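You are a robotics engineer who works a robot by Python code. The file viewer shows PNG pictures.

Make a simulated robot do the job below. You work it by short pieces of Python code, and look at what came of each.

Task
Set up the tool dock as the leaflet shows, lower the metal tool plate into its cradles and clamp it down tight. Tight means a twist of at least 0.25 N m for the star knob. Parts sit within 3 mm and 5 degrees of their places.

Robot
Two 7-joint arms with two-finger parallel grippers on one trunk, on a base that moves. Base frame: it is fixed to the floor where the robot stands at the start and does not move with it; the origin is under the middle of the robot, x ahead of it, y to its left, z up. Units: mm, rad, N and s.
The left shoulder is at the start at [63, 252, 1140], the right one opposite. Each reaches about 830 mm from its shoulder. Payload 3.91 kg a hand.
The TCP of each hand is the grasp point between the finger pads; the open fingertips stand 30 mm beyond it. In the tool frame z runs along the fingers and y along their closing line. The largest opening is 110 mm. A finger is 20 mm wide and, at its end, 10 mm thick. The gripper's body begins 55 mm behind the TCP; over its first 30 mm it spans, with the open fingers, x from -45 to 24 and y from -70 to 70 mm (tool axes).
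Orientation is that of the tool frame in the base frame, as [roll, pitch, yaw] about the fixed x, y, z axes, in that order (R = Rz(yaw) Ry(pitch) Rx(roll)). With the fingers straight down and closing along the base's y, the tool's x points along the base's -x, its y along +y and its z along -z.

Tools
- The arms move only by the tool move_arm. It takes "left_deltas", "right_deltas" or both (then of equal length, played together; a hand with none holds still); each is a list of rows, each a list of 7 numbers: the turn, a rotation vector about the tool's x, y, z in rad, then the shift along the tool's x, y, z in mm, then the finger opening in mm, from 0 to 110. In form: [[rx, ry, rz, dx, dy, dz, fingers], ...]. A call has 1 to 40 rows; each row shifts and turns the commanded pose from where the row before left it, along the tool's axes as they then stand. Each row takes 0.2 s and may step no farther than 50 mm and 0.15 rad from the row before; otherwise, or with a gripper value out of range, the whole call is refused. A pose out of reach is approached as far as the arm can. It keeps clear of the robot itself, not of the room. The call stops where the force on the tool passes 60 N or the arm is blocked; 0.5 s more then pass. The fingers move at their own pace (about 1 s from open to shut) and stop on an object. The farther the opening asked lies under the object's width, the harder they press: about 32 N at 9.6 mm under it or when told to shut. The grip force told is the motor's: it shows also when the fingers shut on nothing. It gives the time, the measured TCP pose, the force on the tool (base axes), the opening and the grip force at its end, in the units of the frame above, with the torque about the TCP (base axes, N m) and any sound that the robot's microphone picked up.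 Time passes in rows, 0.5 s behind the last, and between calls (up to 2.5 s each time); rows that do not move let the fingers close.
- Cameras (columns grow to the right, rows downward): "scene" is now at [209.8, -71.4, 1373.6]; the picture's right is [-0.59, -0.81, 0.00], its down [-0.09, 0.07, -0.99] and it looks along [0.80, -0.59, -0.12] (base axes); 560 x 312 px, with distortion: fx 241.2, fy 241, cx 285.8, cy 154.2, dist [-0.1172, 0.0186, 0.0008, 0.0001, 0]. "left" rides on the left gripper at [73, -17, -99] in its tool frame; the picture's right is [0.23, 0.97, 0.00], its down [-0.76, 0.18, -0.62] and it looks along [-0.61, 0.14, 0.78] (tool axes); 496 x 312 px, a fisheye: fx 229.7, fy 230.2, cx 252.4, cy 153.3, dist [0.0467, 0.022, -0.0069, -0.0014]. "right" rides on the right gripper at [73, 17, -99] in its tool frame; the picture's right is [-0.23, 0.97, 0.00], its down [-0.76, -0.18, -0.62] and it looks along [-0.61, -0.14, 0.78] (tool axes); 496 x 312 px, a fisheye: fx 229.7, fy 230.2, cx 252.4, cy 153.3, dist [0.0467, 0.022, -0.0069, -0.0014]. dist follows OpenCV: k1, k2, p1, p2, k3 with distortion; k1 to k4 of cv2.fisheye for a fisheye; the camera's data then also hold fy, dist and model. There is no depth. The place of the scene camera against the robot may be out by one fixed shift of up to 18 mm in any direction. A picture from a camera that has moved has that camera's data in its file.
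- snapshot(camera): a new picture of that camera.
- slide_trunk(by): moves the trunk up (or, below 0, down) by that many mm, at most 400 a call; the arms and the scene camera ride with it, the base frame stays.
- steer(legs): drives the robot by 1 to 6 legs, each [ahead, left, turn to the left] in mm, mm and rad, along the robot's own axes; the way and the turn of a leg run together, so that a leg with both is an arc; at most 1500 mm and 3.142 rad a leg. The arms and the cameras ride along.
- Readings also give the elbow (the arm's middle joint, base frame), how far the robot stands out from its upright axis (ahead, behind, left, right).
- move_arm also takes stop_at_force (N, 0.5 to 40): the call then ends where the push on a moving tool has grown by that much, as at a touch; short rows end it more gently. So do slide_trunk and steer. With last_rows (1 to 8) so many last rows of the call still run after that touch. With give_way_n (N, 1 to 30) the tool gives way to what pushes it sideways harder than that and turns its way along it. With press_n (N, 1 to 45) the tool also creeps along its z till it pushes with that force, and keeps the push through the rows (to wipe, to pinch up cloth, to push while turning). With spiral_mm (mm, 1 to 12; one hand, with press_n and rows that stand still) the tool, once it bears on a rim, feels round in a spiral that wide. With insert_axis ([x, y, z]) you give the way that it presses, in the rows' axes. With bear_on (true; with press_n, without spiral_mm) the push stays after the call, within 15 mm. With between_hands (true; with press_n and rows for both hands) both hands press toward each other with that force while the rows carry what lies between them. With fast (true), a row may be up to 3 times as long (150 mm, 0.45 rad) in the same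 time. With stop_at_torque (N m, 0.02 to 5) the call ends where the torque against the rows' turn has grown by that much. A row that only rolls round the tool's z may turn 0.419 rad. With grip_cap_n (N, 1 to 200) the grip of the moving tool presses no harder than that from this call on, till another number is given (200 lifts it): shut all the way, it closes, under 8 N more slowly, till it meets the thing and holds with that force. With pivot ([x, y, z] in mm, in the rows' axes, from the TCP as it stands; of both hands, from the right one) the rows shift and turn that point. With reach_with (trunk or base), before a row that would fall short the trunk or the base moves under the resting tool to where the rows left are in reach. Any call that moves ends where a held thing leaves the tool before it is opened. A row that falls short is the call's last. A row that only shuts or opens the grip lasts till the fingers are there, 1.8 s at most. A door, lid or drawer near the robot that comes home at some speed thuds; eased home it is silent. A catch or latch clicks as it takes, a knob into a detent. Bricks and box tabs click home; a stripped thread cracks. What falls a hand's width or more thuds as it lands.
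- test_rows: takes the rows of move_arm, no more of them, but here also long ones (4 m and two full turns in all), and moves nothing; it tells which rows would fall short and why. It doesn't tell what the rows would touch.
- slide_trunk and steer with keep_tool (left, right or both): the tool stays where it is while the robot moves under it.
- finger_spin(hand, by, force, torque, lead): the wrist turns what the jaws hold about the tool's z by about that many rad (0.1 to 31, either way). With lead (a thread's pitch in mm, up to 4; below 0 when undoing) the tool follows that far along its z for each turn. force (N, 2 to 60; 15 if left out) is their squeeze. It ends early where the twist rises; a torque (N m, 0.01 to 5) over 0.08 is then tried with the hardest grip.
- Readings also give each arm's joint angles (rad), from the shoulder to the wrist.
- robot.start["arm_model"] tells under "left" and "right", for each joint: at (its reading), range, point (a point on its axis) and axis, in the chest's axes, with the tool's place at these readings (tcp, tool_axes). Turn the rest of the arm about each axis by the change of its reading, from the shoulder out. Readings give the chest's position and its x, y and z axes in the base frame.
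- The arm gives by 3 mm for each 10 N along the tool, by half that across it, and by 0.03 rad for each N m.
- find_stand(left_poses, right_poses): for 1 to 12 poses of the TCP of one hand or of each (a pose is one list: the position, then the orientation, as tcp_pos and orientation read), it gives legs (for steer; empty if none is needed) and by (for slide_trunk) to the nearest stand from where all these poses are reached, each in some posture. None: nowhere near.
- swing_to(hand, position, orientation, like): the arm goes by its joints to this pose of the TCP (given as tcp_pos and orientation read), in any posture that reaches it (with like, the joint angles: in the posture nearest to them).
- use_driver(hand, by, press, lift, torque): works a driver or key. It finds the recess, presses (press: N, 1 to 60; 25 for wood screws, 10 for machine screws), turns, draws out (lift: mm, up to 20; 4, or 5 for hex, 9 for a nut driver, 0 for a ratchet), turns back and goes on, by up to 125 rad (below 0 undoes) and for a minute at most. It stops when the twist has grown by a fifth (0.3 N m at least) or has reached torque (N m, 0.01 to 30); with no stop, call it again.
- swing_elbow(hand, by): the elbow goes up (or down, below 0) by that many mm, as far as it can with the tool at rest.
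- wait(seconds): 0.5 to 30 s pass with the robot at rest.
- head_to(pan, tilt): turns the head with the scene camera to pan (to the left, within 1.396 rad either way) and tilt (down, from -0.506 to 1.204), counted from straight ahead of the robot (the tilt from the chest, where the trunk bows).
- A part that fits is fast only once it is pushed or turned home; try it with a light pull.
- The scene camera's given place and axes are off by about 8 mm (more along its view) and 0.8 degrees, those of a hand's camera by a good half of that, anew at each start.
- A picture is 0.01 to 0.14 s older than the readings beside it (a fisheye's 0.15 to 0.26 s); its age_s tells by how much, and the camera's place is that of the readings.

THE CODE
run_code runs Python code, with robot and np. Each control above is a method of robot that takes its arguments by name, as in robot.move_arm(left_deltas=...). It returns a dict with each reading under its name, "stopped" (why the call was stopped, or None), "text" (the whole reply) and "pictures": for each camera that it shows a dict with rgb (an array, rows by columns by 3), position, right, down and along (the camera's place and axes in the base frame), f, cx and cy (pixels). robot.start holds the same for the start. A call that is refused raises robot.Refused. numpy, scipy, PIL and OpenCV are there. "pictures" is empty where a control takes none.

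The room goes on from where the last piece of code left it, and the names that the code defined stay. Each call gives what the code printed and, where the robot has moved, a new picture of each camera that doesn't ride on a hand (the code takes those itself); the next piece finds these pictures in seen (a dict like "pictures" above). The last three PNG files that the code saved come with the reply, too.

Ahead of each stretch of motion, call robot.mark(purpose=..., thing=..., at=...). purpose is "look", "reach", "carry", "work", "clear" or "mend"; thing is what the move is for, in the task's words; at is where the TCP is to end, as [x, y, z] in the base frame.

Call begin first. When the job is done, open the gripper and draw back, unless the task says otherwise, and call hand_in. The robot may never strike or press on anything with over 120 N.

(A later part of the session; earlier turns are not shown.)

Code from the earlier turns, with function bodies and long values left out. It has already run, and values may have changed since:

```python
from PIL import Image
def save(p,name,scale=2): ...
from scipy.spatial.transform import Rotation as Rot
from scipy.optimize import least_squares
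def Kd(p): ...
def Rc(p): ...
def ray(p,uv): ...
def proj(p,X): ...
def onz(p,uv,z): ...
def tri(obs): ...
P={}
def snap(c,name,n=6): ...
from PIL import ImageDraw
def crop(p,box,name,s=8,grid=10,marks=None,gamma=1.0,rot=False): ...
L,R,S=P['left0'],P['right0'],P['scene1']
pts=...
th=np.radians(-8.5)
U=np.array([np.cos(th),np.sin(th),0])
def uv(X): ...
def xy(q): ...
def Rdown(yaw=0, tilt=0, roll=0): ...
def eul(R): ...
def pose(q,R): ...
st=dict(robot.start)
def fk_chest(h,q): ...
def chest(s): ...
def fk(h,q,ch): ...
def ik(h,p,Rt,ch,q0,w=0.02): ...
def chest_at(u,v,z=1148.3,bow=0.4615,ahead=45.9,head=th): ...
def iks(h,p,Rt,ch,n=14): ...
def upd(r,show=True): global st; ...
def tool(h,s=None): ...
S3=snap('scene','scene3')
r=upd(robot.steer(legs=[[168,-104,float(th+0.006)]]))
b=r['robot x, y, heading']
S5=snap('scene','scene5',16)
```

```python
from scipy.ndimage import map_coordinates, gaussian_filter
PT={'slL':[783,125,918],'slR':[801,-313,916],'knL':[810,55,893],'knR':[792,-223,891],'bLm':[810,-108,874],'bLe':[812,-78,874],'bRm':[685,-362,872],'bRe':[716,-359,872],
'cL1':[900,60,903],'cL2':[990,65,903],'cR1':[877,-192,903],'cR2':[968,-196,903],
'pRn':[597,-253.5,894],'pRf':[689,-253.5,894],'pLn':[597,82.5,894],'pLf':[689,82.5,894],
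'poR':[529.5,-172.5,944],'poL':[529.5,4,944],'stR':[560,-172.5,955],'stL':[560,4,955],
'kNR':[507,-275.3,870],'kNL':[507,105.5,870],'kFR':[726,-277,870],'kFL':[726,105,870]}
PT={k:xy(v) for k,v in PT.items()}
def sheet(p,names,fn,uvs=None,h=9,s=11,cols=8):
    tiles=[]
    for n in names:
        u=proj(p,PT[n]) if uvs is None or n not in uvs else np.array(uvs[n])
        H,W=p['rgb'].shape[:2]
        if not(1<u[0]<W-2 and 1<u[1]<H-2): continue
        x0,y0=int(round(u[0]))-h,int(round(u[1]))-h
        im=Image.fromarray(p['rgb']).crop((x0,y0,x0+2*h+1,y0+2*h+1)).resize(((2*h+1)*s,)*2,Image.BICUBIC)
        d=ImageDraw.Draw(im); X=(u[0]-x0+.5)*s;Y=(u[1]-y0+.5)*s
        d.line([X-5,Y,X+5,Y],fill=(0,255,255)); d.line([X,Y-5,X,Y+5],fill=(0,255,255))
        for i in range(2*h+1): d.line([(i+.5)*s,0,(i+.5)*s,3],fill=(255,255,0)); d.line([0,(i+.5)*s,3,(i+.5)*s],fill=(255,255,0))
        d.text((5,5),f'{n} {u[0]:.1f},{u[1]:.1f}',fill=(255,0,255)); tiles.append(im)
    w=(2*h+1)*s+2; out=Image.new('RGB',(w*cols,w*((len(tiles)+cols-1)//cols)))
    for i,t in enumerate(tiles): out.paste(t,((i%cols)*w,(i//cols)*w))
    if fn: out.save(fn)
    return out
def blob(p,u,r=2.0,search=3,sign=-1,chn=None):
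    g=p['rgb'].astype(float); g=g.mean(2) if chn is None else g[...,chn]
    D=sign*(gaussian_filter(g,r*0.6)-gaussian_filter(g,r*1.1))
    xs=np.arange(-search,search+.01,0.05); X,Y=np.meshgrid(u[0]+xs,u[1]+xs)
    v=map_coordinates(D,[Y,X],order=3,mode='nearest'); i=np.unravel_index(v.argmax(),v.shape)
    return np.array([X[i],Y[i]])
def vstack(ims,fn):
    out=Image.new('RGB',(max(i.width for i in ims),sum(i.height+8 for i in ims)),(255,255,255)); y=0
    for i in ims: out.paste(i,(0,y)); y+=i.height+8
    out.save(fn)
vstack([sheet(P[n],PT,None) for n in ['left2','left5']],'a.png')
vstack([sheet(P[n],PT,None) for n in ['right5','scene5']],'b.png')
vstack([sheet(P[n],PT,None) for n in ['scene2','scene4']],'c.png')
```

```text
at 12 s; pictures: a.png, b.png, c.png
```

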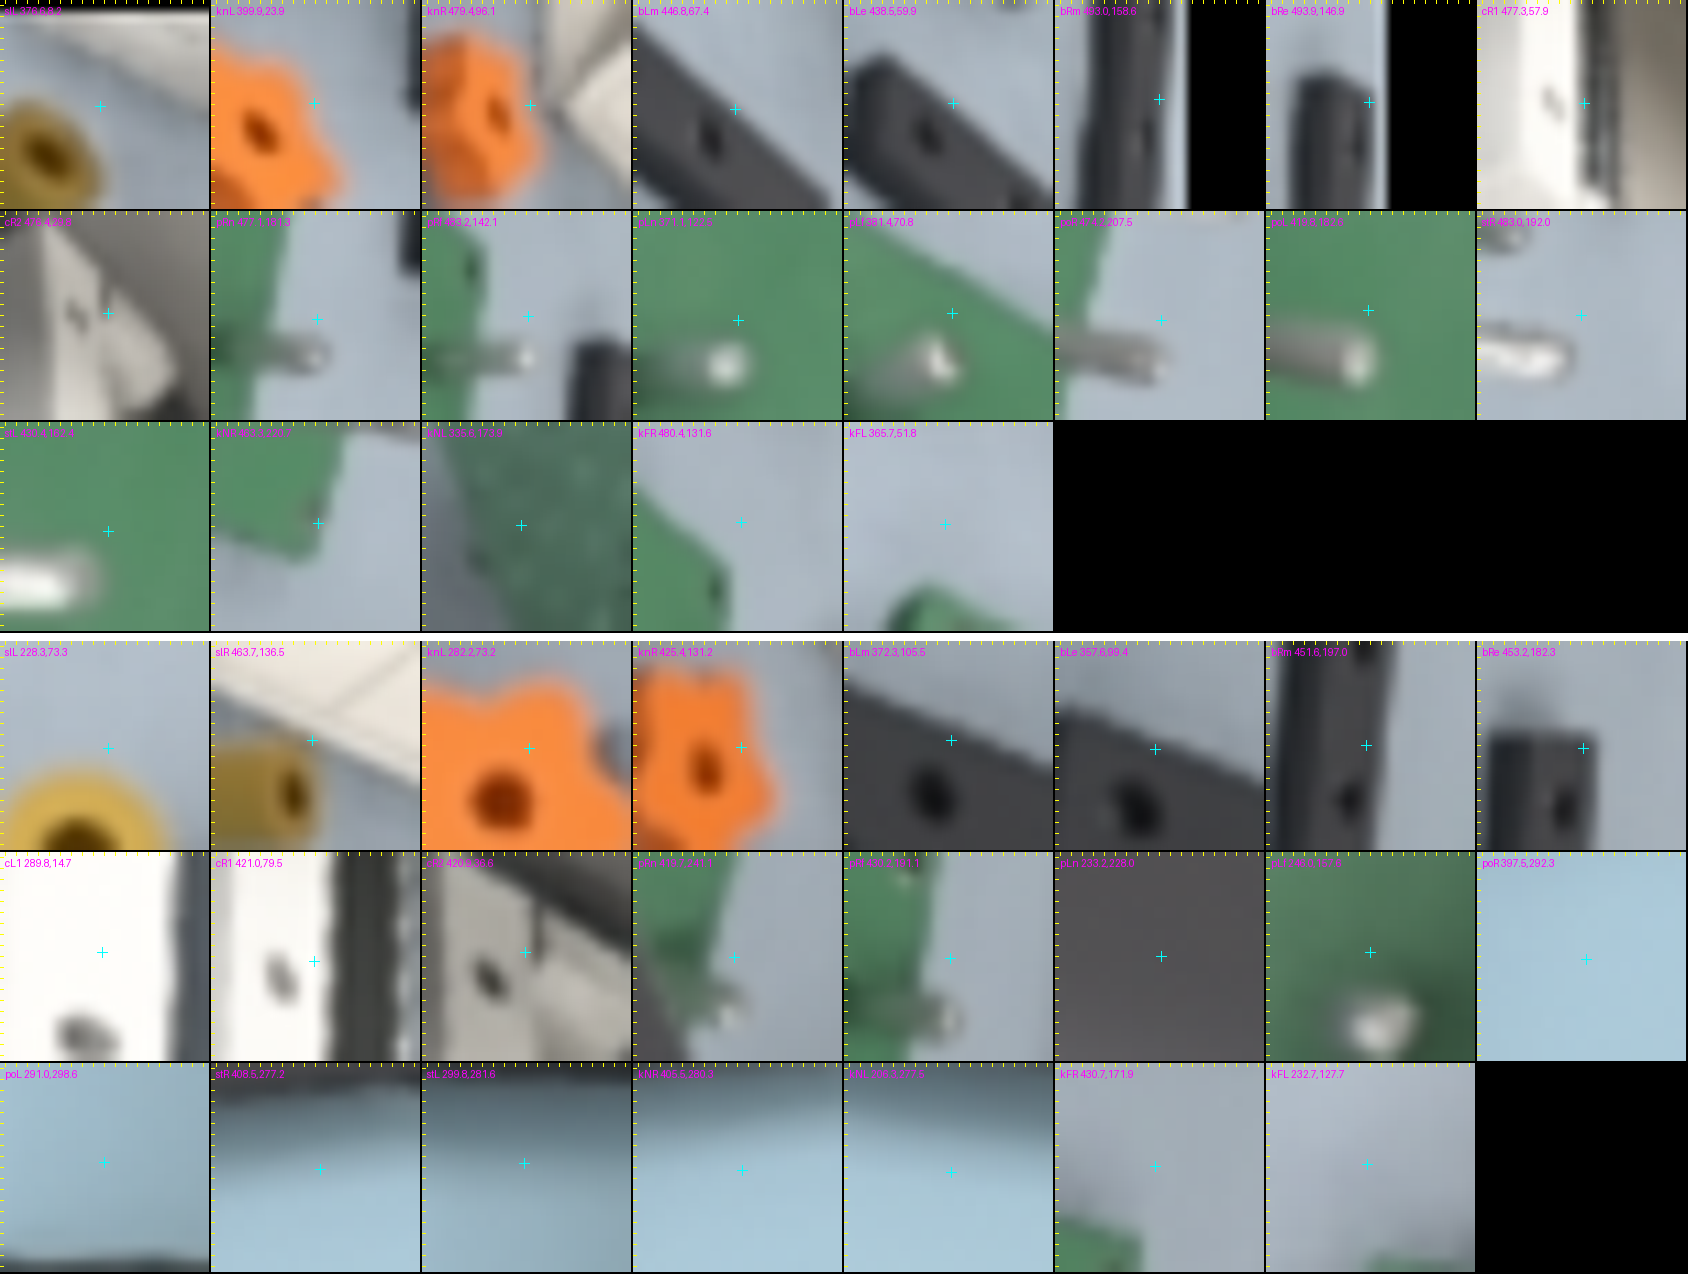

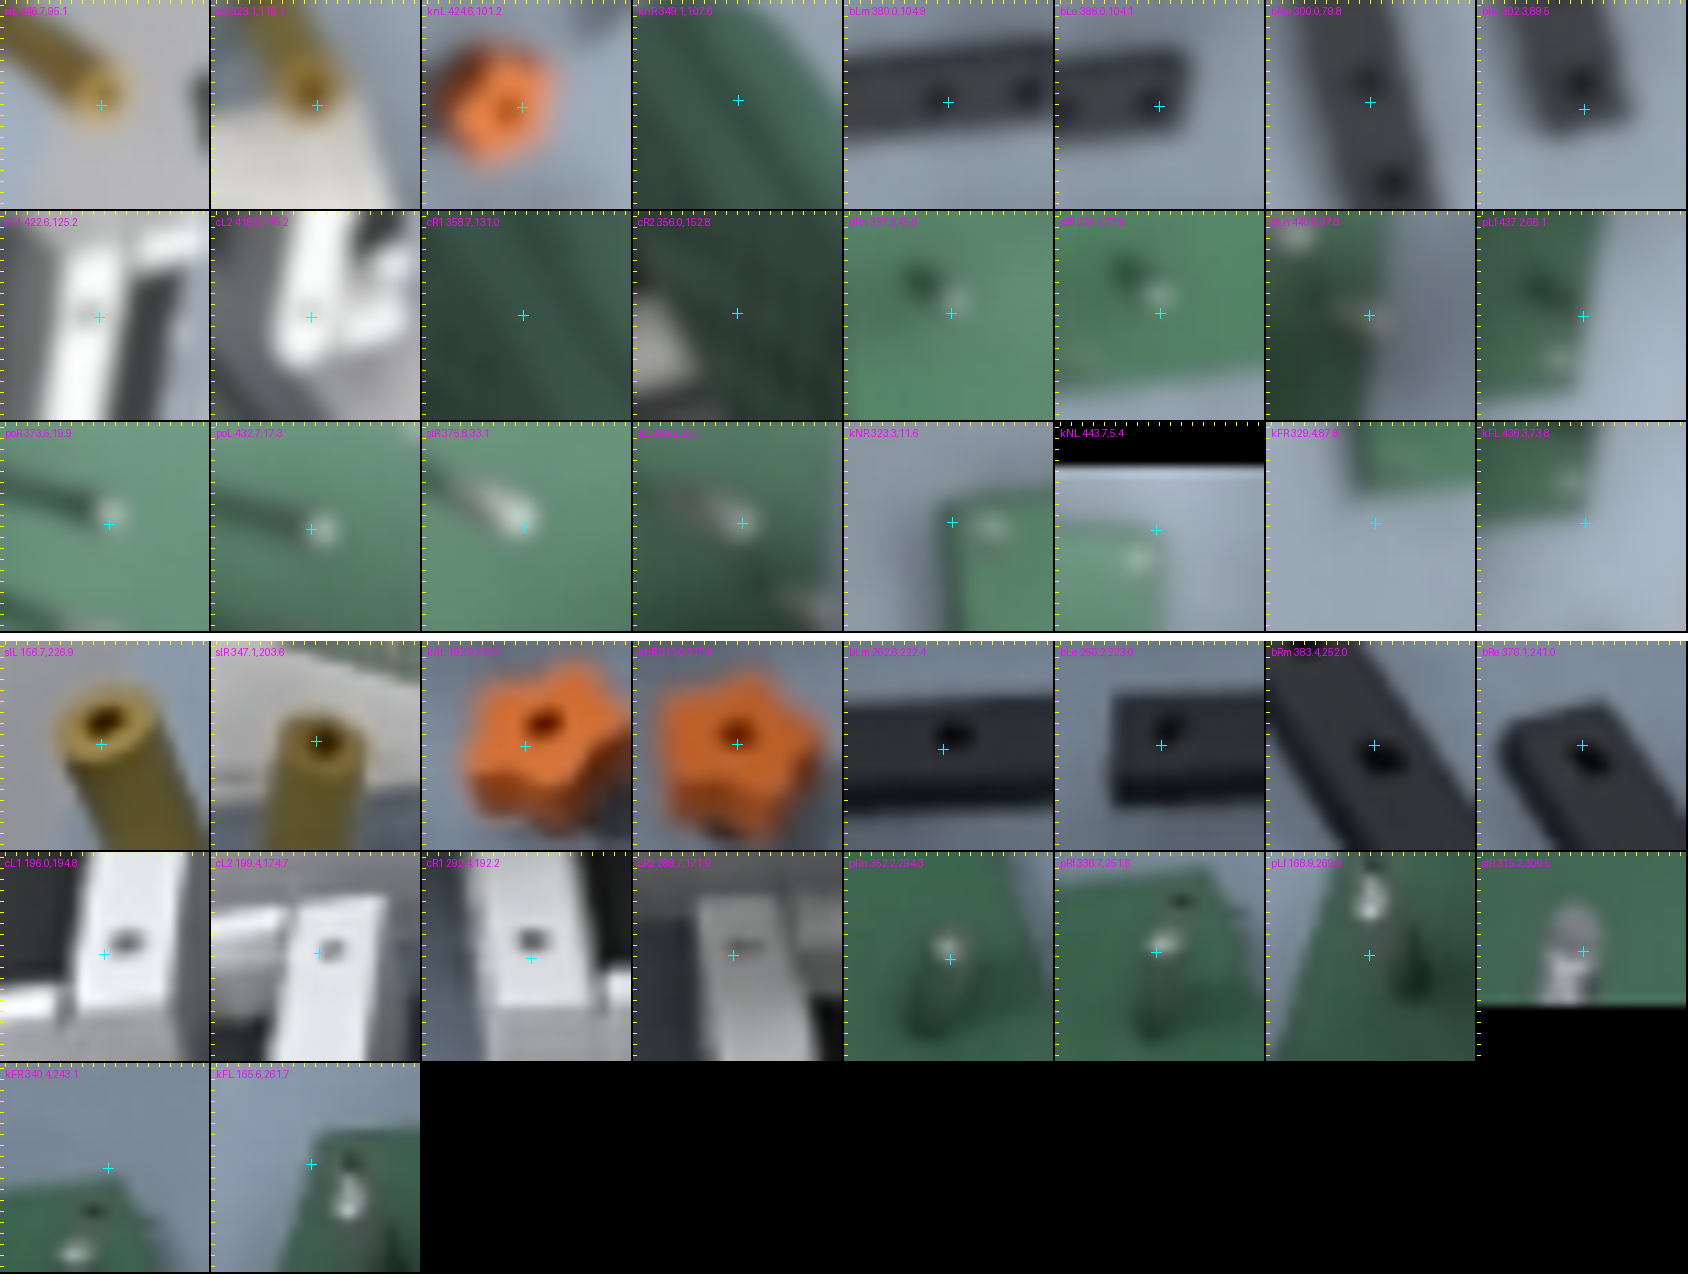

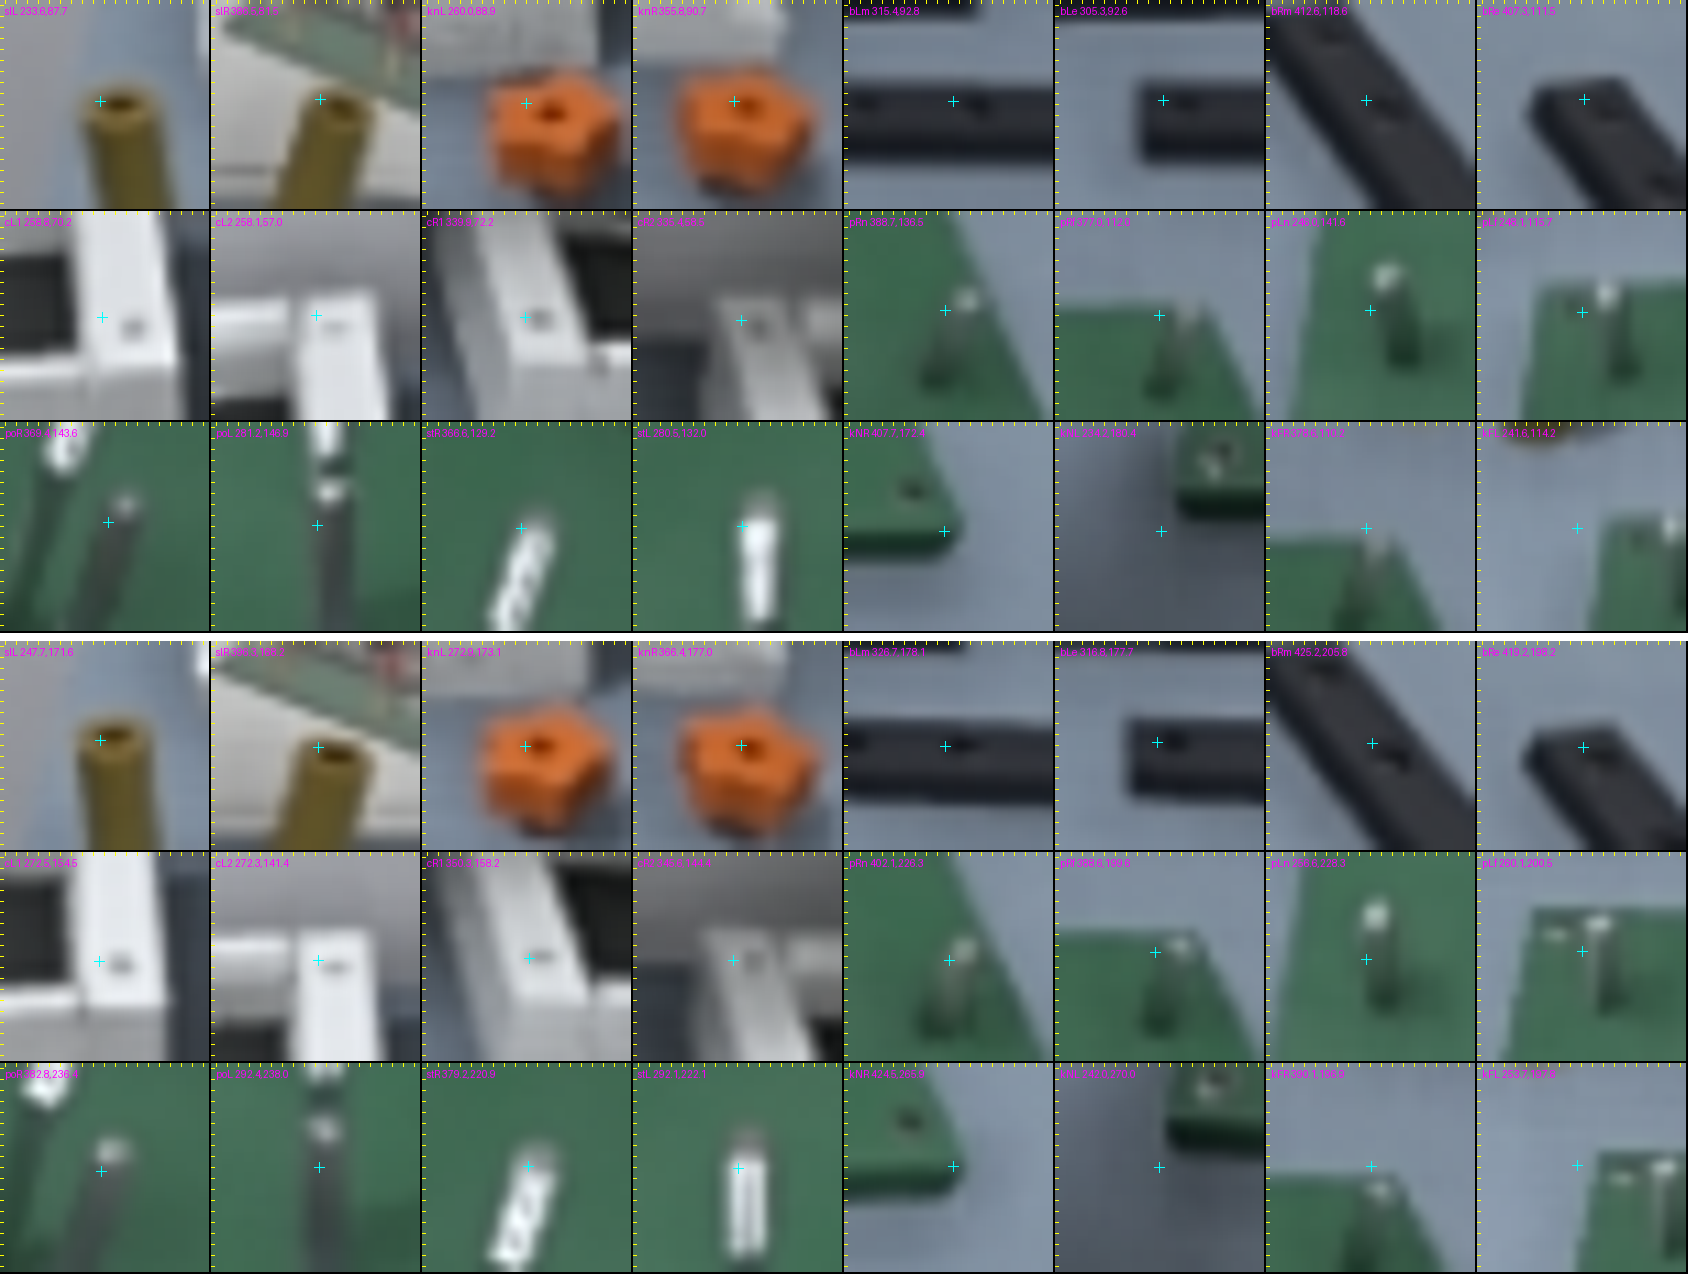

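```python
def fromsheet(p,d,yoff=0,h=9,s=11):
    w=(2*h+1)*s+2; o={}
    for n,(X,Y) in d.items():
        u=proj(p,PT[n]); x0,y0=int(round(u[0]))-h,int(round(u[1]))-h
        o[n]=np.array([x0+(X%w)/s-.5,y0+((Y-yoff)%w)/s-.5])
    return o
OB={}
OB['left2']=fromsheet(P['left2'],dict(slL=(46,157),knL=(260,135),knR=(499,117),bLm=(710,141),bLe=(929,136),bRm=(1147,135),bRe=(1357,146),cR1=(1553,102),cR2=(77,318),pRn=(315,356),pRf=(526,359),pLn=(729,366),pLf=(939,360),poR=(1152,367),poL=(1358,358),stR=(1563,358),stL=(87,577),kNR=(313,563),kFR=(730,565),kFL=(928,583)))
OB['left5']=fromsheet(P['left5'],dict(slR=(294,795),knL=(501,801),knR=(706,773),bLm=(932,798),bLe=(1139,812),bRm=(1350,801),bRe=(1563,808),cL1=(87,1038),cR1=(282,979),cR2=(491,980),pRn=(729,1012),pRf=(948,1020),pLf=(1385,1025),kFR=(1143,1240)),641)
OB['left5'].update(slL=np.array((225.6,82.9)),kFL=np.array((233.2,136)))
OB['right5']=fromsheet(P['right5'],dict(slL=(101,92),slR=(313,92),knL=(508,108),bLm=(941,98),bLe=(1152,104),bRm=(1367,83),bRe=(1582,84),cL1=(90,314),pRn=(957,302),pRf=(1160,295),poR=(111,513),poL=(323,530),stR=(520,517),stL=(742,521),kNR=(945,503),kNL=(1165,530),kFR=(1356,496),kFL=(1587,514)))
OB['scene5']=fromsheet(P['scene5'],dict(slL=(106,722),slR=(325,743),knL=(544,724),knR=(738,734),bLm=(954,736),bLe=(1168,730),bRm=(1384,759),bRe=(1590,759),cL1=(126,943),cL2=(331,949),cR1=(533,941),cR2=(745,946),pRn=(948,946),pRf=(1163,942),pLf=(1371,900),stR=(1578,922),kFR=(122,1175),kFL=(316,1130)),641)
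OB['scene2']=fromsheet(P['scene2'],dict(slL=(120,104),slR=(343,108),knL=(551,112),knR=(747,107),bLm=(979,105),bLe=(1182,103),bRm=(1388,113),cL1=(133,328),cL2=(334,327),cR1=(539,319),cR2=(758,327),pRn=(967,301),pRf=(1188,310),pLn=(1386,275),pLf=(1607,294),poR=(126,504),poL=(330,491),stR=(541,520),stL=(762,505),kNR=(965,527),kNL=(1176,490),kFR=(1396,540),kFL=(1603,520)))
OB['scene4']=fromsheet(P['scene4'],dict(slL=(115,735),slR=(339,754),knL=(541,746),knR=(750,748),bLm=(963,744),bLe=(1176,742),bRm=(1393,759),cL1=(121,965),cL2=(335,967),cR1=(541,957),cR2=(752,962),pRn=(964,949),pRf=(1180,945),pLn=(1377,914),pLf=(1598,924),poR=(113,1151),poL=(325,1129),stR=(538,1160),stL=(749,1145),kNR=(965,1164),kNL=(1167,1121),kFR=(1397,1175),kFL=(1598,1153)),641)
mp={'board nearR':'kNR','board nearL':'kNL','board farR':'kFR','pinR near top':'pRn','pinR far top':'pRf','pinL near top':'pLn','pinL far top':'pLf','postR top':'poR','studR top':'stR','postL top':'poL','studL top':'stL','sleeveR top':'slR','barR mid':'bRm','barR end':'bRe','barL mid':'bLm','barL end':'bLe','knobR':'knR','knobL':'knL','crL h1':'cL1','crL h2':'cL2','crR h1':'cR1','crR h2':'cR2'}
for k,n in mp.items():
    for p,u in pts[k]:
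        nm='left0' if p is L else 'right0' if p is R else 'scene1'
        OB.setdefault(nm,{})[n]=np.array(u,float)
OB['left0'].update(slL=np.array((224.2,167)),kFL=np.array((224,143)))
del OB['right0']['pLn']
STN={n:(1 if n.endswith('5') else 0) for n in OB}
CAL={c:np.zeros(6) for c in ['left','right','scene']}
def camof(n): return 'left' if n.startswith('left') else 'right' if n.startswith('right') else 'scene'
def corr(p,c,d=None,stn=None):
    R_=Rc(p); Uu,_,Vt=np.linalg.svd(R_); R_=Uu@Vt
    pos=p['position']+R_@c[:3]; R_=R_@Rot.from_rotvec(c[3:]).as_matrix()
    if d is not None: pos=pos+d[:3]; R_=Rot.from_rotvec(d[3:]).as_matrix()@R_
    if stn is not None:
        Q=Rot.from_rotvec([0,0,stn[2]]).as_matrix(); pos=Q@pos+np.r_[stn[:2],0]; R_=Q@R_
    q=dict(p); q.update(position=pos,right=R_[:,0],down=R_[:,1],along=R_[:,2]); return q
SAMEZ=[['slL','slR'],['knL','knR'],['bLm','bLe','bRm','bRe'],['cL1','cL2','cR1','cR2'],['pRn','pRf','pLn','pLf'],['poR','poL'],['stR','stL'],['kNR','kNL','kFR','kFL']]
EXTRA=[]; SHOT={}; SO={}
def BA(ref=1,show=True):
    names=[n for n in PT if sum(n in o for o in OB.values())>0]; shots=list(OB); stns=sorted(set(STN.values())-{ref})
    x0=np.concatenate([CAL[c] for c in CAL]+[SHOT.get(s,np.zeros(6)) for s in shots]+[np.zeros(3) for s in stns]+[PT[n] for n in names])
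    def unpack(x):
        cal={c:x[6*i:6*i+6] for i,c in enumerate(CAL)}; k=18
        sh={s:x[k+6*i:k+6*i+6] for i,s in enumerate(shots)}; k+=6*len(shots)
        so={s:x[k+3*i:k+3*i+3] for i,s in enumerate(stns)}; k+=3*len(stns); so[ref]=np.zeros(3)
        pt={n:x[k+3*i:k+3*i+3] for i,n in enumerate(names)}
        return cal,sh,so,pt
    def f(x,det=False):
        cal,sh,so,pt=unpack(x); res=[]; D={}
        for s in shots:
            q=corr(P[s],cal[camof(s)],sh[s],so[STN[s]]); ns=list(OB[s])
            e=np.atleast_2d(proj(q,[pt[n] for n in ns]))-np.array([OB[s][n] for n in ns]); D[s]=(ns,e)
            e=(e/0.3).ravel(); res.append(np.sign(e)*np.sqrt(2*4*(np.sqrt(1+e*e/4)-1)))
            res.append(sh[s]/np.array([.6]*3+[.0015]*3))
        for c in cal: res.append(cal[c]/(np.array([10]*3+[.009]*3) if c=='scene' else np.array([3]*3+[.006]*3)))
        for s in stns: res.append(so[s]/np.array([3,3,.005]))
        for g in SAMEZ:
            z=np.array([pt[n][2] for n in g if n in pt]); 
            if len(z): res.append((z-z.mean())/0.2)
        for fn in EXTRA: res.append(np.atleast_1d(fn(cal,pt)))
        return D if det else np.concatenate(res)
    sc=np.concatenate([[1,1,1,.002,.002,.002]]*(3+len(shots))+[[1,1,.002]]*len(stns)+[[1,1,1]]*len(names))
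    s=least_squares(f,x0,x_scale=sc,max_nfev=15)
    cal,sh,so,pt=unpack(s.x); CAL.update(cal); SHOT.update(sh); SO.update(so); PT.update(pt)
    cov=np.linalg.inv(s.jac.T@s.jac); sd=unpack(np.sqrt(np.diag(cov)))
    if show:
        for c in cal: print(c,cal[c][:3],np.degrees(cal[c][3:]),'sd',sd[0][c][:3],np.degrees(sd[0][c][3:]))
        print({k:(v[:2],round(np.degrees(v[2]),2)) for k,v in so.items()})
        for k,(ns,e) in f(s.x,True).items(): print(k,'rms %.2f'%np.sqrt((e**2).mean()),sh[k][:3],np.degrees(sh[k][3:]),[(n,x.round(1)) for n,x in zip(ns,e) if np.abs(x).max()>0.8])
        for n in names: print(n,uv(pt[n]).round(1),sd[3][n].round(1))
BA()
```

```text
left [ 2.06 -0.87 -3.27] [ 0.37 -0.01  0.18] sd [0.73 1.1  1.64] [0.09 0.08 0.13]
right [ 1.3  -3.36  3.51] [-0.15  0.27 -0.11] sd [1.83 1.8  1.77] [0.13 0.14 0.13]
scene [ 4.7   9.52 -5.8 ] [ 0.49 -0.83 -0.59] sd [1.21 1.26 1.38] [0.09 0.12 0.09]
{0: (array([ 1.01, -1.9 ]), np.float64(-0.09)), 1: (array([0., 0.]), np.float64(0.0))}
left2 rms 0.18 [ 0.2  -0.75 -0.43] [ 0.04  0.01 -0.04] []
left5 rms 0.15 [0.13 0.58 0.74] [-0.01 -0.03  0.  ] []
right5 rms 0.26 [-0.3   0.06 -0.14] [-0.02  0.02  0.04] [('kFR', array([1.1, 0.4]))]
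scene5 rms 0.11 [ 0.13 -0.56 -0.22] [-0.08 -0.01 -0.07] []
scene2 rms 0.17 [ 0.08  0.3  -0.72] [0.02 0.03 0.  ] []
scene4 rms 0.19 [-0.47  0.43  0.22] [0.07 0.04 0.06] []
left0 rms 0.21 [ 0.27 -0.11 -0.  ] [0.01 0.   0.04] []
right0 rms 0.22 [ 0.3   0.04 -0.06] [ 0.03 -0.03 -0.03] []
scene1 rms 0.20 [-0.34  0.01  0.61] [-0.05 -0.05  0.03] []
slL [775.4 125.3 918.3] [1.5 0.9 2.5]
slR [ 793.2 -311.5  918.4] [1.6 1.6 2.5]
knL [809.2  54.4 888.7] [1.5 0.9 2.6]
knR [ 791.1 -222.8  888.8] [1.5 1.4 2.6]
bLm [ 804.8 -109.   875.1] [1.5 1.1 2.6]
bLe [806.7 -79.  875.2] [1.5 1.  2.6]
bRm [ 676.5 -359.9  875.1] [1.4 1.7 2.6]
bRe [ 706.6 -356.5  875.2] [1.4 1.7 2.6]
cL1 [893.6  58.1 902.3] [1.9 1.  2.6]
cL2 [982.   66.2 902.4] [2.3 1.2 2.6]
cR1 [ 877.7 -190.9  902.4] [1.8 1.4 2.6]
cR2 [ 967.4 -195.1  902.4] [2.1 1.5 2.6]
pRn [ 591.1 -252.9  899.7] [1.1 1.3 2.4]
pRf [ 681.1 -253.6  899.7] [1.2 1.3 2.4]
pLn [593.7  80.2 899.7] [1.1 0.9 2.4]
pLf [683.9  79.7 899.6] [1.1 0.8 2.4]
poR [ 524.6 -173.5  948.3] [1.  1.1 2.2]
poL [526.4   2.2 948.3] [1.  0.9 2.2]
stR [ 555.3 -174.1  956.8] [1.  1.1 2.2]
stL [556.8   1.5 956.8] [1.  0.9 2.2]
kNR [ 501.9 -275.4  874. ] [1.1 1.4 2.5]
kNL [504.8 103.  874. ] [1.  0.9 2.5]
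kFR [ 715.8 -277.1  873.8] [1.3 1.4 2.5]
kFL [718.3 101.9 874. ] [1.2 0.9 2.5]
at 12 s; pictures: none, as the robot has not moved
```

```python
def C(n):
    return corr(P[n],CAL[camof(n)],SHOT.get(n),SO.get(STN.get(n,CUR)))
CUR=1
r=robot.snapshot(camera='left'); print(r.keys())
for h in ['left','right']:
    for nm,s in [(h+'0',robot.start),(h+'5',st)]:
        p,Rm=tool(h,s); print(nm,Rm.T@(P[nm]['position']-p),(Rm.T@Rc(P[nm])).T.round(4).tolist())
fing=[(10,-55,30),(-10,-55,30),(10,55,30),(-10,55,30),(10,-65,30),(10,65,30),(10,-55,0),(-10,-55,0),(10,55,0),(-10,55,0)]
p,Rm=tool('left'); q=corr(P['left5'],CAL['left']); mk=proj(q,[p+Rm@np.array(a) for a in fing])
crop(P['left5'],(100,80,400,210),'a.png',5,10,marks=mk)
p,Rm=tool('right'); q=corr(P['right5'],CAL['right']); mk=proj(q,[p+Rm@np.array(a) for a in fing])
crop(P['right5'],(100,80,400,210),'b.png',5,10,marks=mk)
crop(P['right5'],(400,135,496,245),'c.png',10,10)
```

```text
dict_keys(['stopped', 'text', 'taken', 'pictures'])
left0 [ 71.99 -18.   -98.89] [[0.2274, 0.9738, -0.001], [-0.7622, 0.1774, -0.6226], [-0.6061, 0.1423, 0.7826]]
left5 [ 72.28 -14.99 -99.32] [[0.2284, 0.9736, -0.0027], [-0.7606, 0.1766, -0.6247], [-0.6079, 0.1447, 0.7808]]
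right0 [  73.31   17.5  -101.33] [[-0.2257, 0.9741, -0.0018], [-0.7612, -0.1774, -0.6238], [-0.608, -0.1395, 0.7816]]
right5 [ 73.15  16.71 -99.78] [[-0.2286, 0.9735, -0.0015], [-0.7613, -0.1798, -0.623], [-0.6068, -0.1412, 0.7822]]
at 12 s; pictures: a.png, b.png, c.png
```

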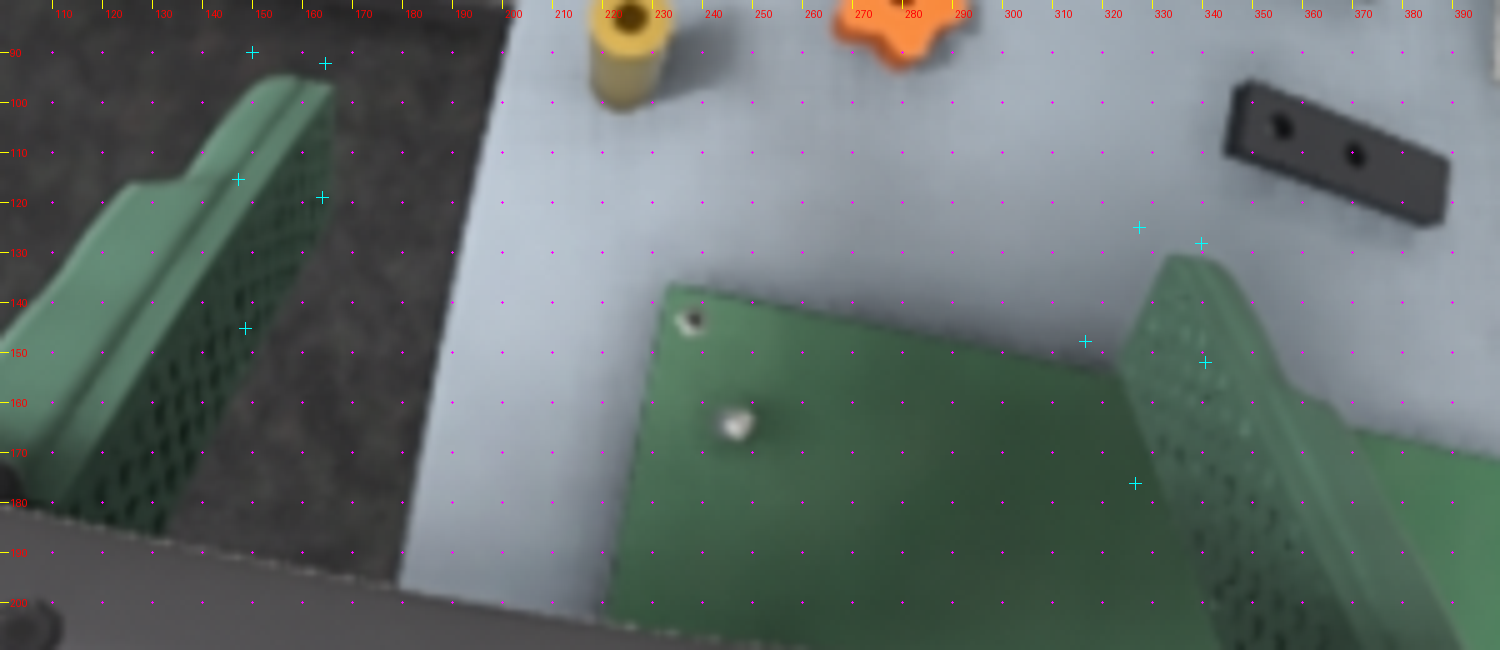

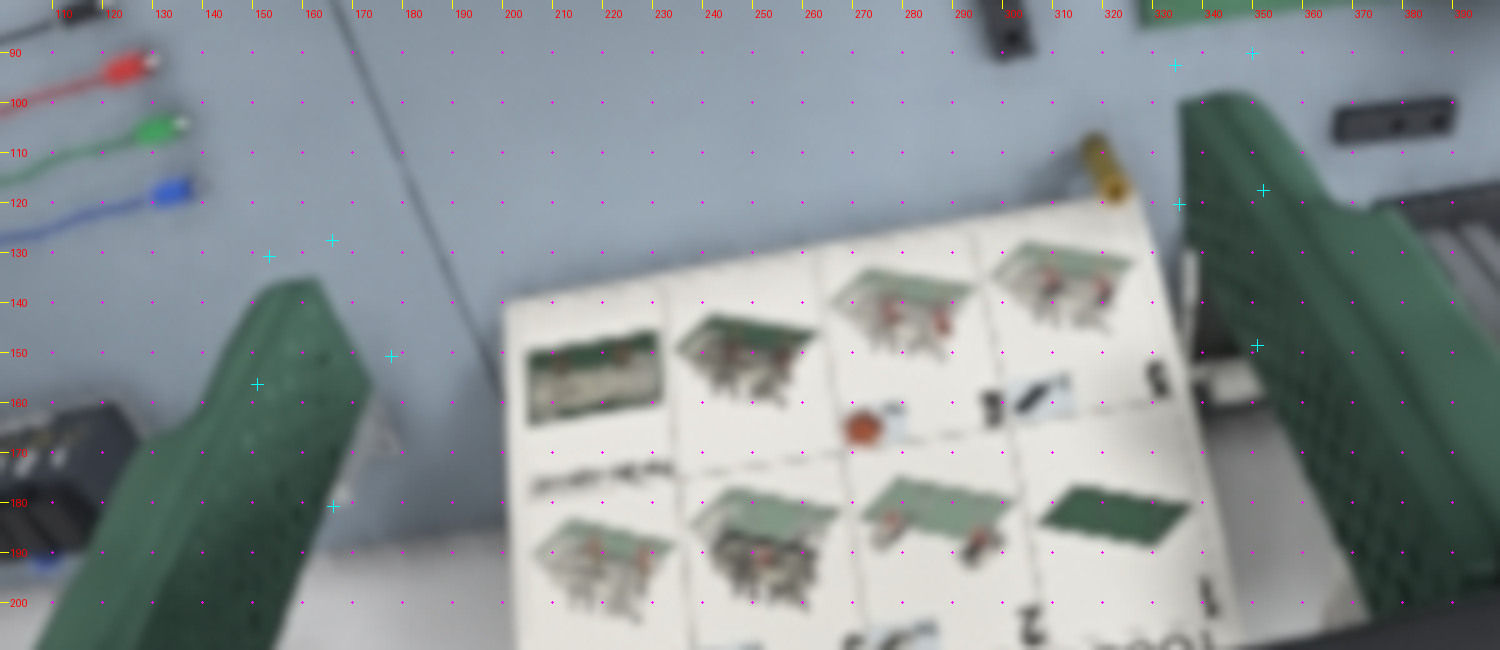

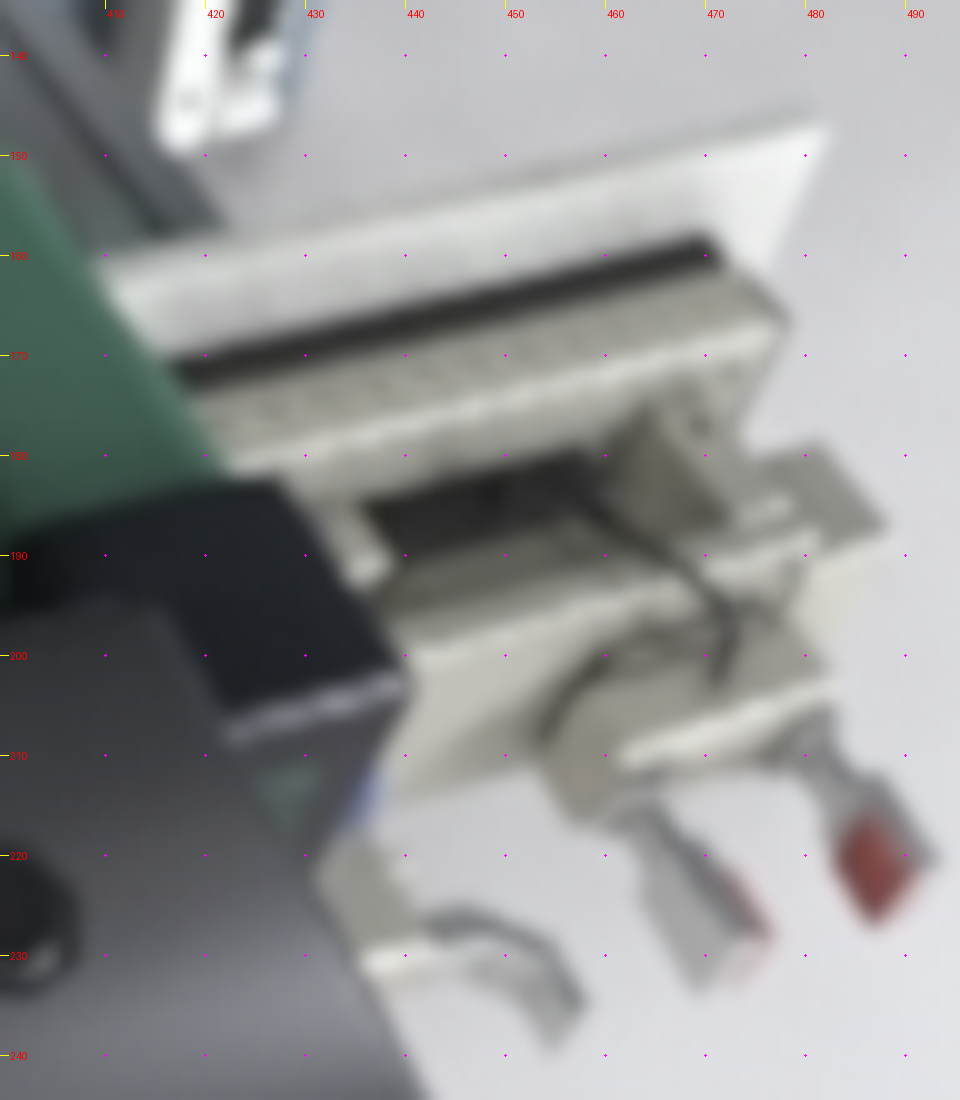

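```python
STN['scene0']=0
def T(*obs):
    X,e=tri([(C(n),u) for n,u in obs]); return uv(X).round(1),e
print('shelf FL top',T(('scene0',(98.8,236.5)),('scene5',(141.2,129.6)),('right5',(482.3,147))))
print('shelf FR top',T(('scene0',(246,216.5)),('scene5',(320.5,119))))
print('shelf FL bot',T(('scene0',(99.8,240.5)),('scene5',(142.6,134.5))))
print('plate FL bot',T(('scene0',(118.8,228.3)),('scene5',(163.8,121.7)),('right5',(470,157.3))))
print('plate FR bot',T(('scene0',(235.8,213.3)),('scene5',(307.3,113.7))))
print('plate FL top',T(('scene0',(117.3,213.3)),('scene5',(160,104)),('right5',(478,167))))
print('plate FR top',T(('scene0',(236,200.5)),('scene5',(308,96.5))))
print('hole L',T(('scene0',(134.9,204.5)),('scene5',(179.7,93.3)),('right5',(469.5,176.8))))
print('hole R',T(('scene0',(220.3,195.9)),('scene5',(287.7,88.2))))
print('bridge FL top',T(('scene0',(129.3,187.8)),('scene5',(170.3,72.5)),('right5',(481.5,188))))
print('bridge FR top',T(('scene0',(224,180.5)),('scene5',(293,67.5))))
print('horn in',T(('scene0',(179.8,149.7)),('scene5',(233.3,19)),('right5',(456.5,237.5))))
print('horn out',T(('scene0',(222,148.6)),('scene5',(293.3,18.6))))
print('pad in',T(('scene0',(162,151.3)),('scene5',(210,21.7)),('right5',(469.5,234))))
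print('gr block R',T(('scene0',(163,172)),('scene5',(211.3,52)),('right5',(461.5,210))))
print('gr block L',T(('scene0',(131.3,173.8)),('scene5',(173,54.2)),('right5',(482.5,202))))
print('horn block TL',T(('scene0',(193,159)),('scene5',(251.8,32.8))))
print('horn block TR',T(('scene0',(211.5,157.8)),('scene5',(277,32.3))))
print('nub',T(('scene0',(187.5,169)),('scene5',(244.8,48))))
print('blue top',T(('scene0',(203,168)),('scene5',(264.8,47))))
print('blue bot',T(('scene0',(191.6,198)),('scene5',(248.8,89))))
print('endL TL',T(('scene0',(113.8,188)),('scene5',(153.5,71.8)),('right5',(488.3,187))))
print('endR TR',T(('scene0',(233.5,177.3)),('scene5',(307.3,63))))
print('leaflet BL',T(('scene2',(372,90.5)),('scene5',(331.5,210.5)),('left5',(434.3,123))))
print('leaflet TL',T(('scene0',(247.5,198.5)),('scene5',(325.5,95))))
print('leaflet foot rear L',T(('scene2',(357.5,61.5)),('scene5',(316,169)),('left5',(432.5,42))))
l5=C('left5')
print('cradleL front bottom',uv(onz(l5,[(241.7,41.3),(287.7,48.8)],866)))
print('cradleL front top wall',uv(onz(l5,[(279.5,34.5),(295.7,37.5)],902.3)))
print('cradleL side wall',uv(onz(l5,[(257.7,24.3),(277.5,27),(257,30.5),(277.3,33.5)],902.3)))
for z in [880,884,888]: print('lip',z,uv(onz(l5,[(242.3,37.5),(255.7,39.3)],z)))
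print('standbase',uv(onz(l5,[(313.3,57),(375.8,77.5),(320.5,7.8)],874)))
print('knobL lobes',uv(onz(l5,[(293.3,80.5),(285.5,67),(271,67.5),(266.5,83),(280.3,91.5)],888.7))-uv(PT['knL']))
print('sleeve',uv(onz(l5,[(217.3,83),(234,83),(225.6,75),(225.6,90.8),(222.2,83),(229,83)],918.3))-uv(PT['slL']))
print('bar',uv(onz(l5,[(349.7,95.3),(389.5,112),(388,124),(346.5,109.3)],875.1))-uv(PT['bLm']))
```

```text
shelf FL top (array([ 834.1,  119.6, 1120.3]), [array([-0.3, -0.7]), array([-0.1,  0.1]), array([-0.4, -0.4])])
shelf FR top (array([ 912.9, -261.5, 1087.2]), [array([-0.2, -0.1]), array([0.2, 0.2])])
shelf FL bot (array([ 828.7,  116.9, 1111.5]), [array([-0.1, -0.3]), array([0.1, 0.4])])
plate FL bot (array([ 861.2,   81.1, 1123.1]), [array([-0.4, -0.2]), array([ 0.4, -0.1]), array([-0.1, -0.2])])
plate FR bot (array([ 889.9, -223.1, 1111.4]), [array([-0.2, -0.2]), array([0.2, 0.3])])
plate FL top (array([ 863.3,   81. , 1160.8]), [array([-0.4, -0.3]), array([ 0.2, -0.3]), array([-0.3, -0.4])])
plate FR top (array([ 839.9, -211.4, 1167.1]), [array([-0.1, -0.4]), array([0.1, 0.6])])
hole L (array([ 874.6,   41.2, 1175.9]), [array([-0.4, -0.5]), array([0.3, 0.1]), array([-0.2, -0.3])])
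hole R (array([ 866.7, -174.6, 1177.3]), [array([-0. , -0.4]), array([-0. ,  0.6])])
bridge FL top (array([ 875.3,   51.2, 1218.8]), [array([-0.5, -0.3]), array([ 0.4, -0.4]), array([-0.4, -0.5])])
bridge FR top (array([ 845.4, -181.4, 1223.6]), [array([ 0., -0.]), array([-0.,  0.])])
horn in (array([ 911.5,  -75.2, 1306. ]), [array([-0.3, -0.5]), array([0.5, 0.6]), array([ 0. , -0.2])])
horn out (array([ 880.1, -185.7, 1306.6]), [array([ 0.1, -0.1]), array([-0.2,  0.2])])
pad in (array([ 921.1,  -28.8, 1303.4]), [array([-0.5, -0.8]), array([0.4, 0. ]), array([-0.6, -0.8])])
gr block R (array([ 898. ,  -29.1, 1248.8]), [array([-0.6, -0.1]), array([ 0.8, -0. ]), array([-0. , -0.2])])
gr block L (array([ 897. ,   46.2, 1248.5]), [array([-0.1,  0.2]), array([0.5, 0.1]), array([0.3, 0.2])])
horn block TL (array([ 884.5, -108. , 1281.6]), [array([ 0.2, -0.4]), array([-0.3,  0.6])])
horn block TR (array([ 870.8, -154.6, 1283.4]), [array([ 0.1, -0.1]), array([-0.1,  0.1])])
nub (array([ 893.3,  -93.2, 1253.7]), [array([ 0.1, -0.3]), array([-0.1,  0.4])])
blue top (array([ 868.9, -131.1, 1257.6]), [array([ 0.1, -0.2]), array([-0.1,  0.3])])
blue bot (array([ 856.1,  -97. , 1182.3]), [array([-0. , -0.2]), array([0. , 0.2])])
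endL TL (array([ 885.5,   87.1, 1218.6]), [array([-0.2, -0.1]), array([0.6, 0.5]), array([0.3, 0.1])])
endR TR (array([ 841.8, -207. , 1231.5]), [array([ 0.1, -0.2]), array([-0.2,  0.3])])
leaflet BL (array([ 829.6, -286.6,  865.2]), [array([0.2, 0.2]), array([-0.3, -0.2]), array([0., 0.])])
leaflet TL (array([ 963.2, -283.9, 1130. ]), [array([-0.1, -0.3]), array([0.1, 0.4])])
leaflet foot rear L (array([1023.2, -289.6,  863.5]), [array([0.3, 0.3]), array([-0.4,  0. ]), array([ 0.4, -0.3])])
cradleL front bottom [[864.08 117.05 866.  ]
 [870.86  44.94 866.  ]]
cradleL front top wall [[869.04  67.92 902.3 ]
 [871.61  44.16 902.3 ]]
cradleL side wall [[876.61 100.71 902.3 ]
 [880.56  72.56 902.3 ]
 [866.2   99.88 902.3 ]
 [869.7   71.23 902.3 ]]
lip 880 [[862.75 117.44 880.  ]
 [864.88  97.72 880.  ]]
lip 884 [[860.43 117.44 884.  ]
 [862.54  97.97 884.  ]]
lip 888 [[858.12 117.44 888.  ]
 [860.19  98.23 888.  ]]
standbase [[ 864.99    4.21  874.  ]
 [ 867.36 -115.93  874.  ]
 [ 965.52    0.66  874.  ]]
knobL lobes [[  1.57 -19.58  -0.03]
 [ 18.81  -5.34  -0.03]
 [ 12.43  15.    -0.03]
 [-11.82  17.39  -0.03]
 [-19.21  -3.61  -0.03]]
sleeve [[ -2.48   9.73  -0.04]
 [  1.73  -9.92  -0.04]
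 [  9.63   2.06  -0.04]
 [-10.04  -1.99  -0.04]
 [ -1.27   3.97  -0.04]
 [  0.44  -4.02  -0.04]]
bar [[ 14.41  43.52  -0.03]
 [  8.8  -41.16  -0.03]
 [-12.95 -39.9   -0.03]
 [ -9.93  46.78  -0.03]]
at 12 s; pictures: none, as the robot has not moved
```

```python
s5=C('scene5'); r5=C('right5'); s0=C('scene0')
print(uv(s5['position']),uv(r5['position']))
print('bridge front',uv(onz(s5,[(170.3,72.5),(230,69.3),(293,67.5)],1219)))
print('bridge back',uv(onz(s5,[(177.5,66.3),(220,63),(250,62),(286,60.7)],1219)))
print('bridge r5',uv(onz(r5,[(441,199),(460,193.5),(438,214.7),(453,211)],1219)))
print('base top',uv(onz(s5,[(160,104),(308,96.5),(170,94),(301.3,85.5)],1161)))
print('base bot',uv(onz(s5,[(163.8,121.7),(307.3,113.7)],1122)))
print('shelf',uv(onz(s5,[(141.2,129.6),(320.5,119),(159,110)],1122)),uv(onz(s0,[(112.8,212.8)],1122)))
print('endL top',uv(onz(s5,[(153.5,71.8),(163,66)],1219)))
print('endR top',uv(onz(s5,[(293.5,63.5),(307.3,63),(302,58.3),(289.5,58.5)],1228)))
def onu(p,uvs,u):
    v=np.atleast_2d(ray(p,uvs)); t=(u-p['position']@U)/(v@U); return uv(p['position']+v*t[:,None])
print('horn',onu(s5,[(231.6,19),(235,19),(233,30.5),(241.5,39),(251.5,39),(251.5,33),(291.5,18.6),(295.3,18.6)],908))
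print('pfinger',onu(s5,[(210,21.7),(204,22),(201,21.7),(169,23.7),(175,23.7)],905))
crop(P['scene4'],(250,50,380,150),'a.png',12,10)
```

```text
[ 389.66 -110.44 1313.72] [ 432.84 -443.25 1485.32]
bridge front [[ 870.4    50.47 1219.  ]
 [ 870.26  -63.36 1219.  ]
 [ 868.53 -185.04 1219.  ]]
bridge back [[ 931.64   53.1  1219.  ]
 [ 944.09  -35.84 1219.  ]
 [ 941.88 -101.14 1219.  ]
 [ 946.33 -181.09 1219.  ]]
bridge r5 [[ 871.13  -87.34 1219.  ]
 [ 871.62  -26.6  1219.  ]
 [ 942.75  -66.01 1219.  ]
 [ 947.78  -12.48 1219.  ]]
base top [[ 861.11   80.62 1161.  ]
 [ 862.44 -216.23 1161.  ]
 [ 927.29   79.96 1161.  ]
 [ 947.71 -217.89 1161.  ]]
base bot [[ 863.42   82.91 1122.  ]
 [ 865.26 -217.1  1122.  ]]
shelf [[ 830.65  117.66 1122.  ]
 [ 833.64 -238.1  1122.  ]
 [ 937.42  117.34 1122.  ]] [ 993.78  116.47 1122.  ]
endL top [[ 888.68   89.41 1219.  ]
 [ 946.87   89.1  1219.  ]]
endR top [[ 861.18 -184.74 1228.  ]
 [ 864.2  -212.24 1228.  ]
 [ 919.81 -212.2  1228.  ]
 [ 919.56 -185.17 1228.  ]]
horn [[ 908.    -71.45 1307.17]
 [ 908.    -77.89 1306.99]
 [ 908.    -72.4  1286.3 ]
 [ 908.    -87.68 1270.04]
 [ 908.   -107.32 1269.52]
 [ 908.   -107.93 1280.75]
 [ 908.   -186.82 1306.48]
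 [ 908.   -194.32 1306.52]]
pfinger [[ 905.    -30.63 1303.8 ]
 [ 905.    -19.31 1303.74]
 [ 905.    -13.75 1304.51]
 [ 905.     46.87 1304.17]
 [ 905.     35.57 1303.49]]
at 12 s; pictures: a.png
```

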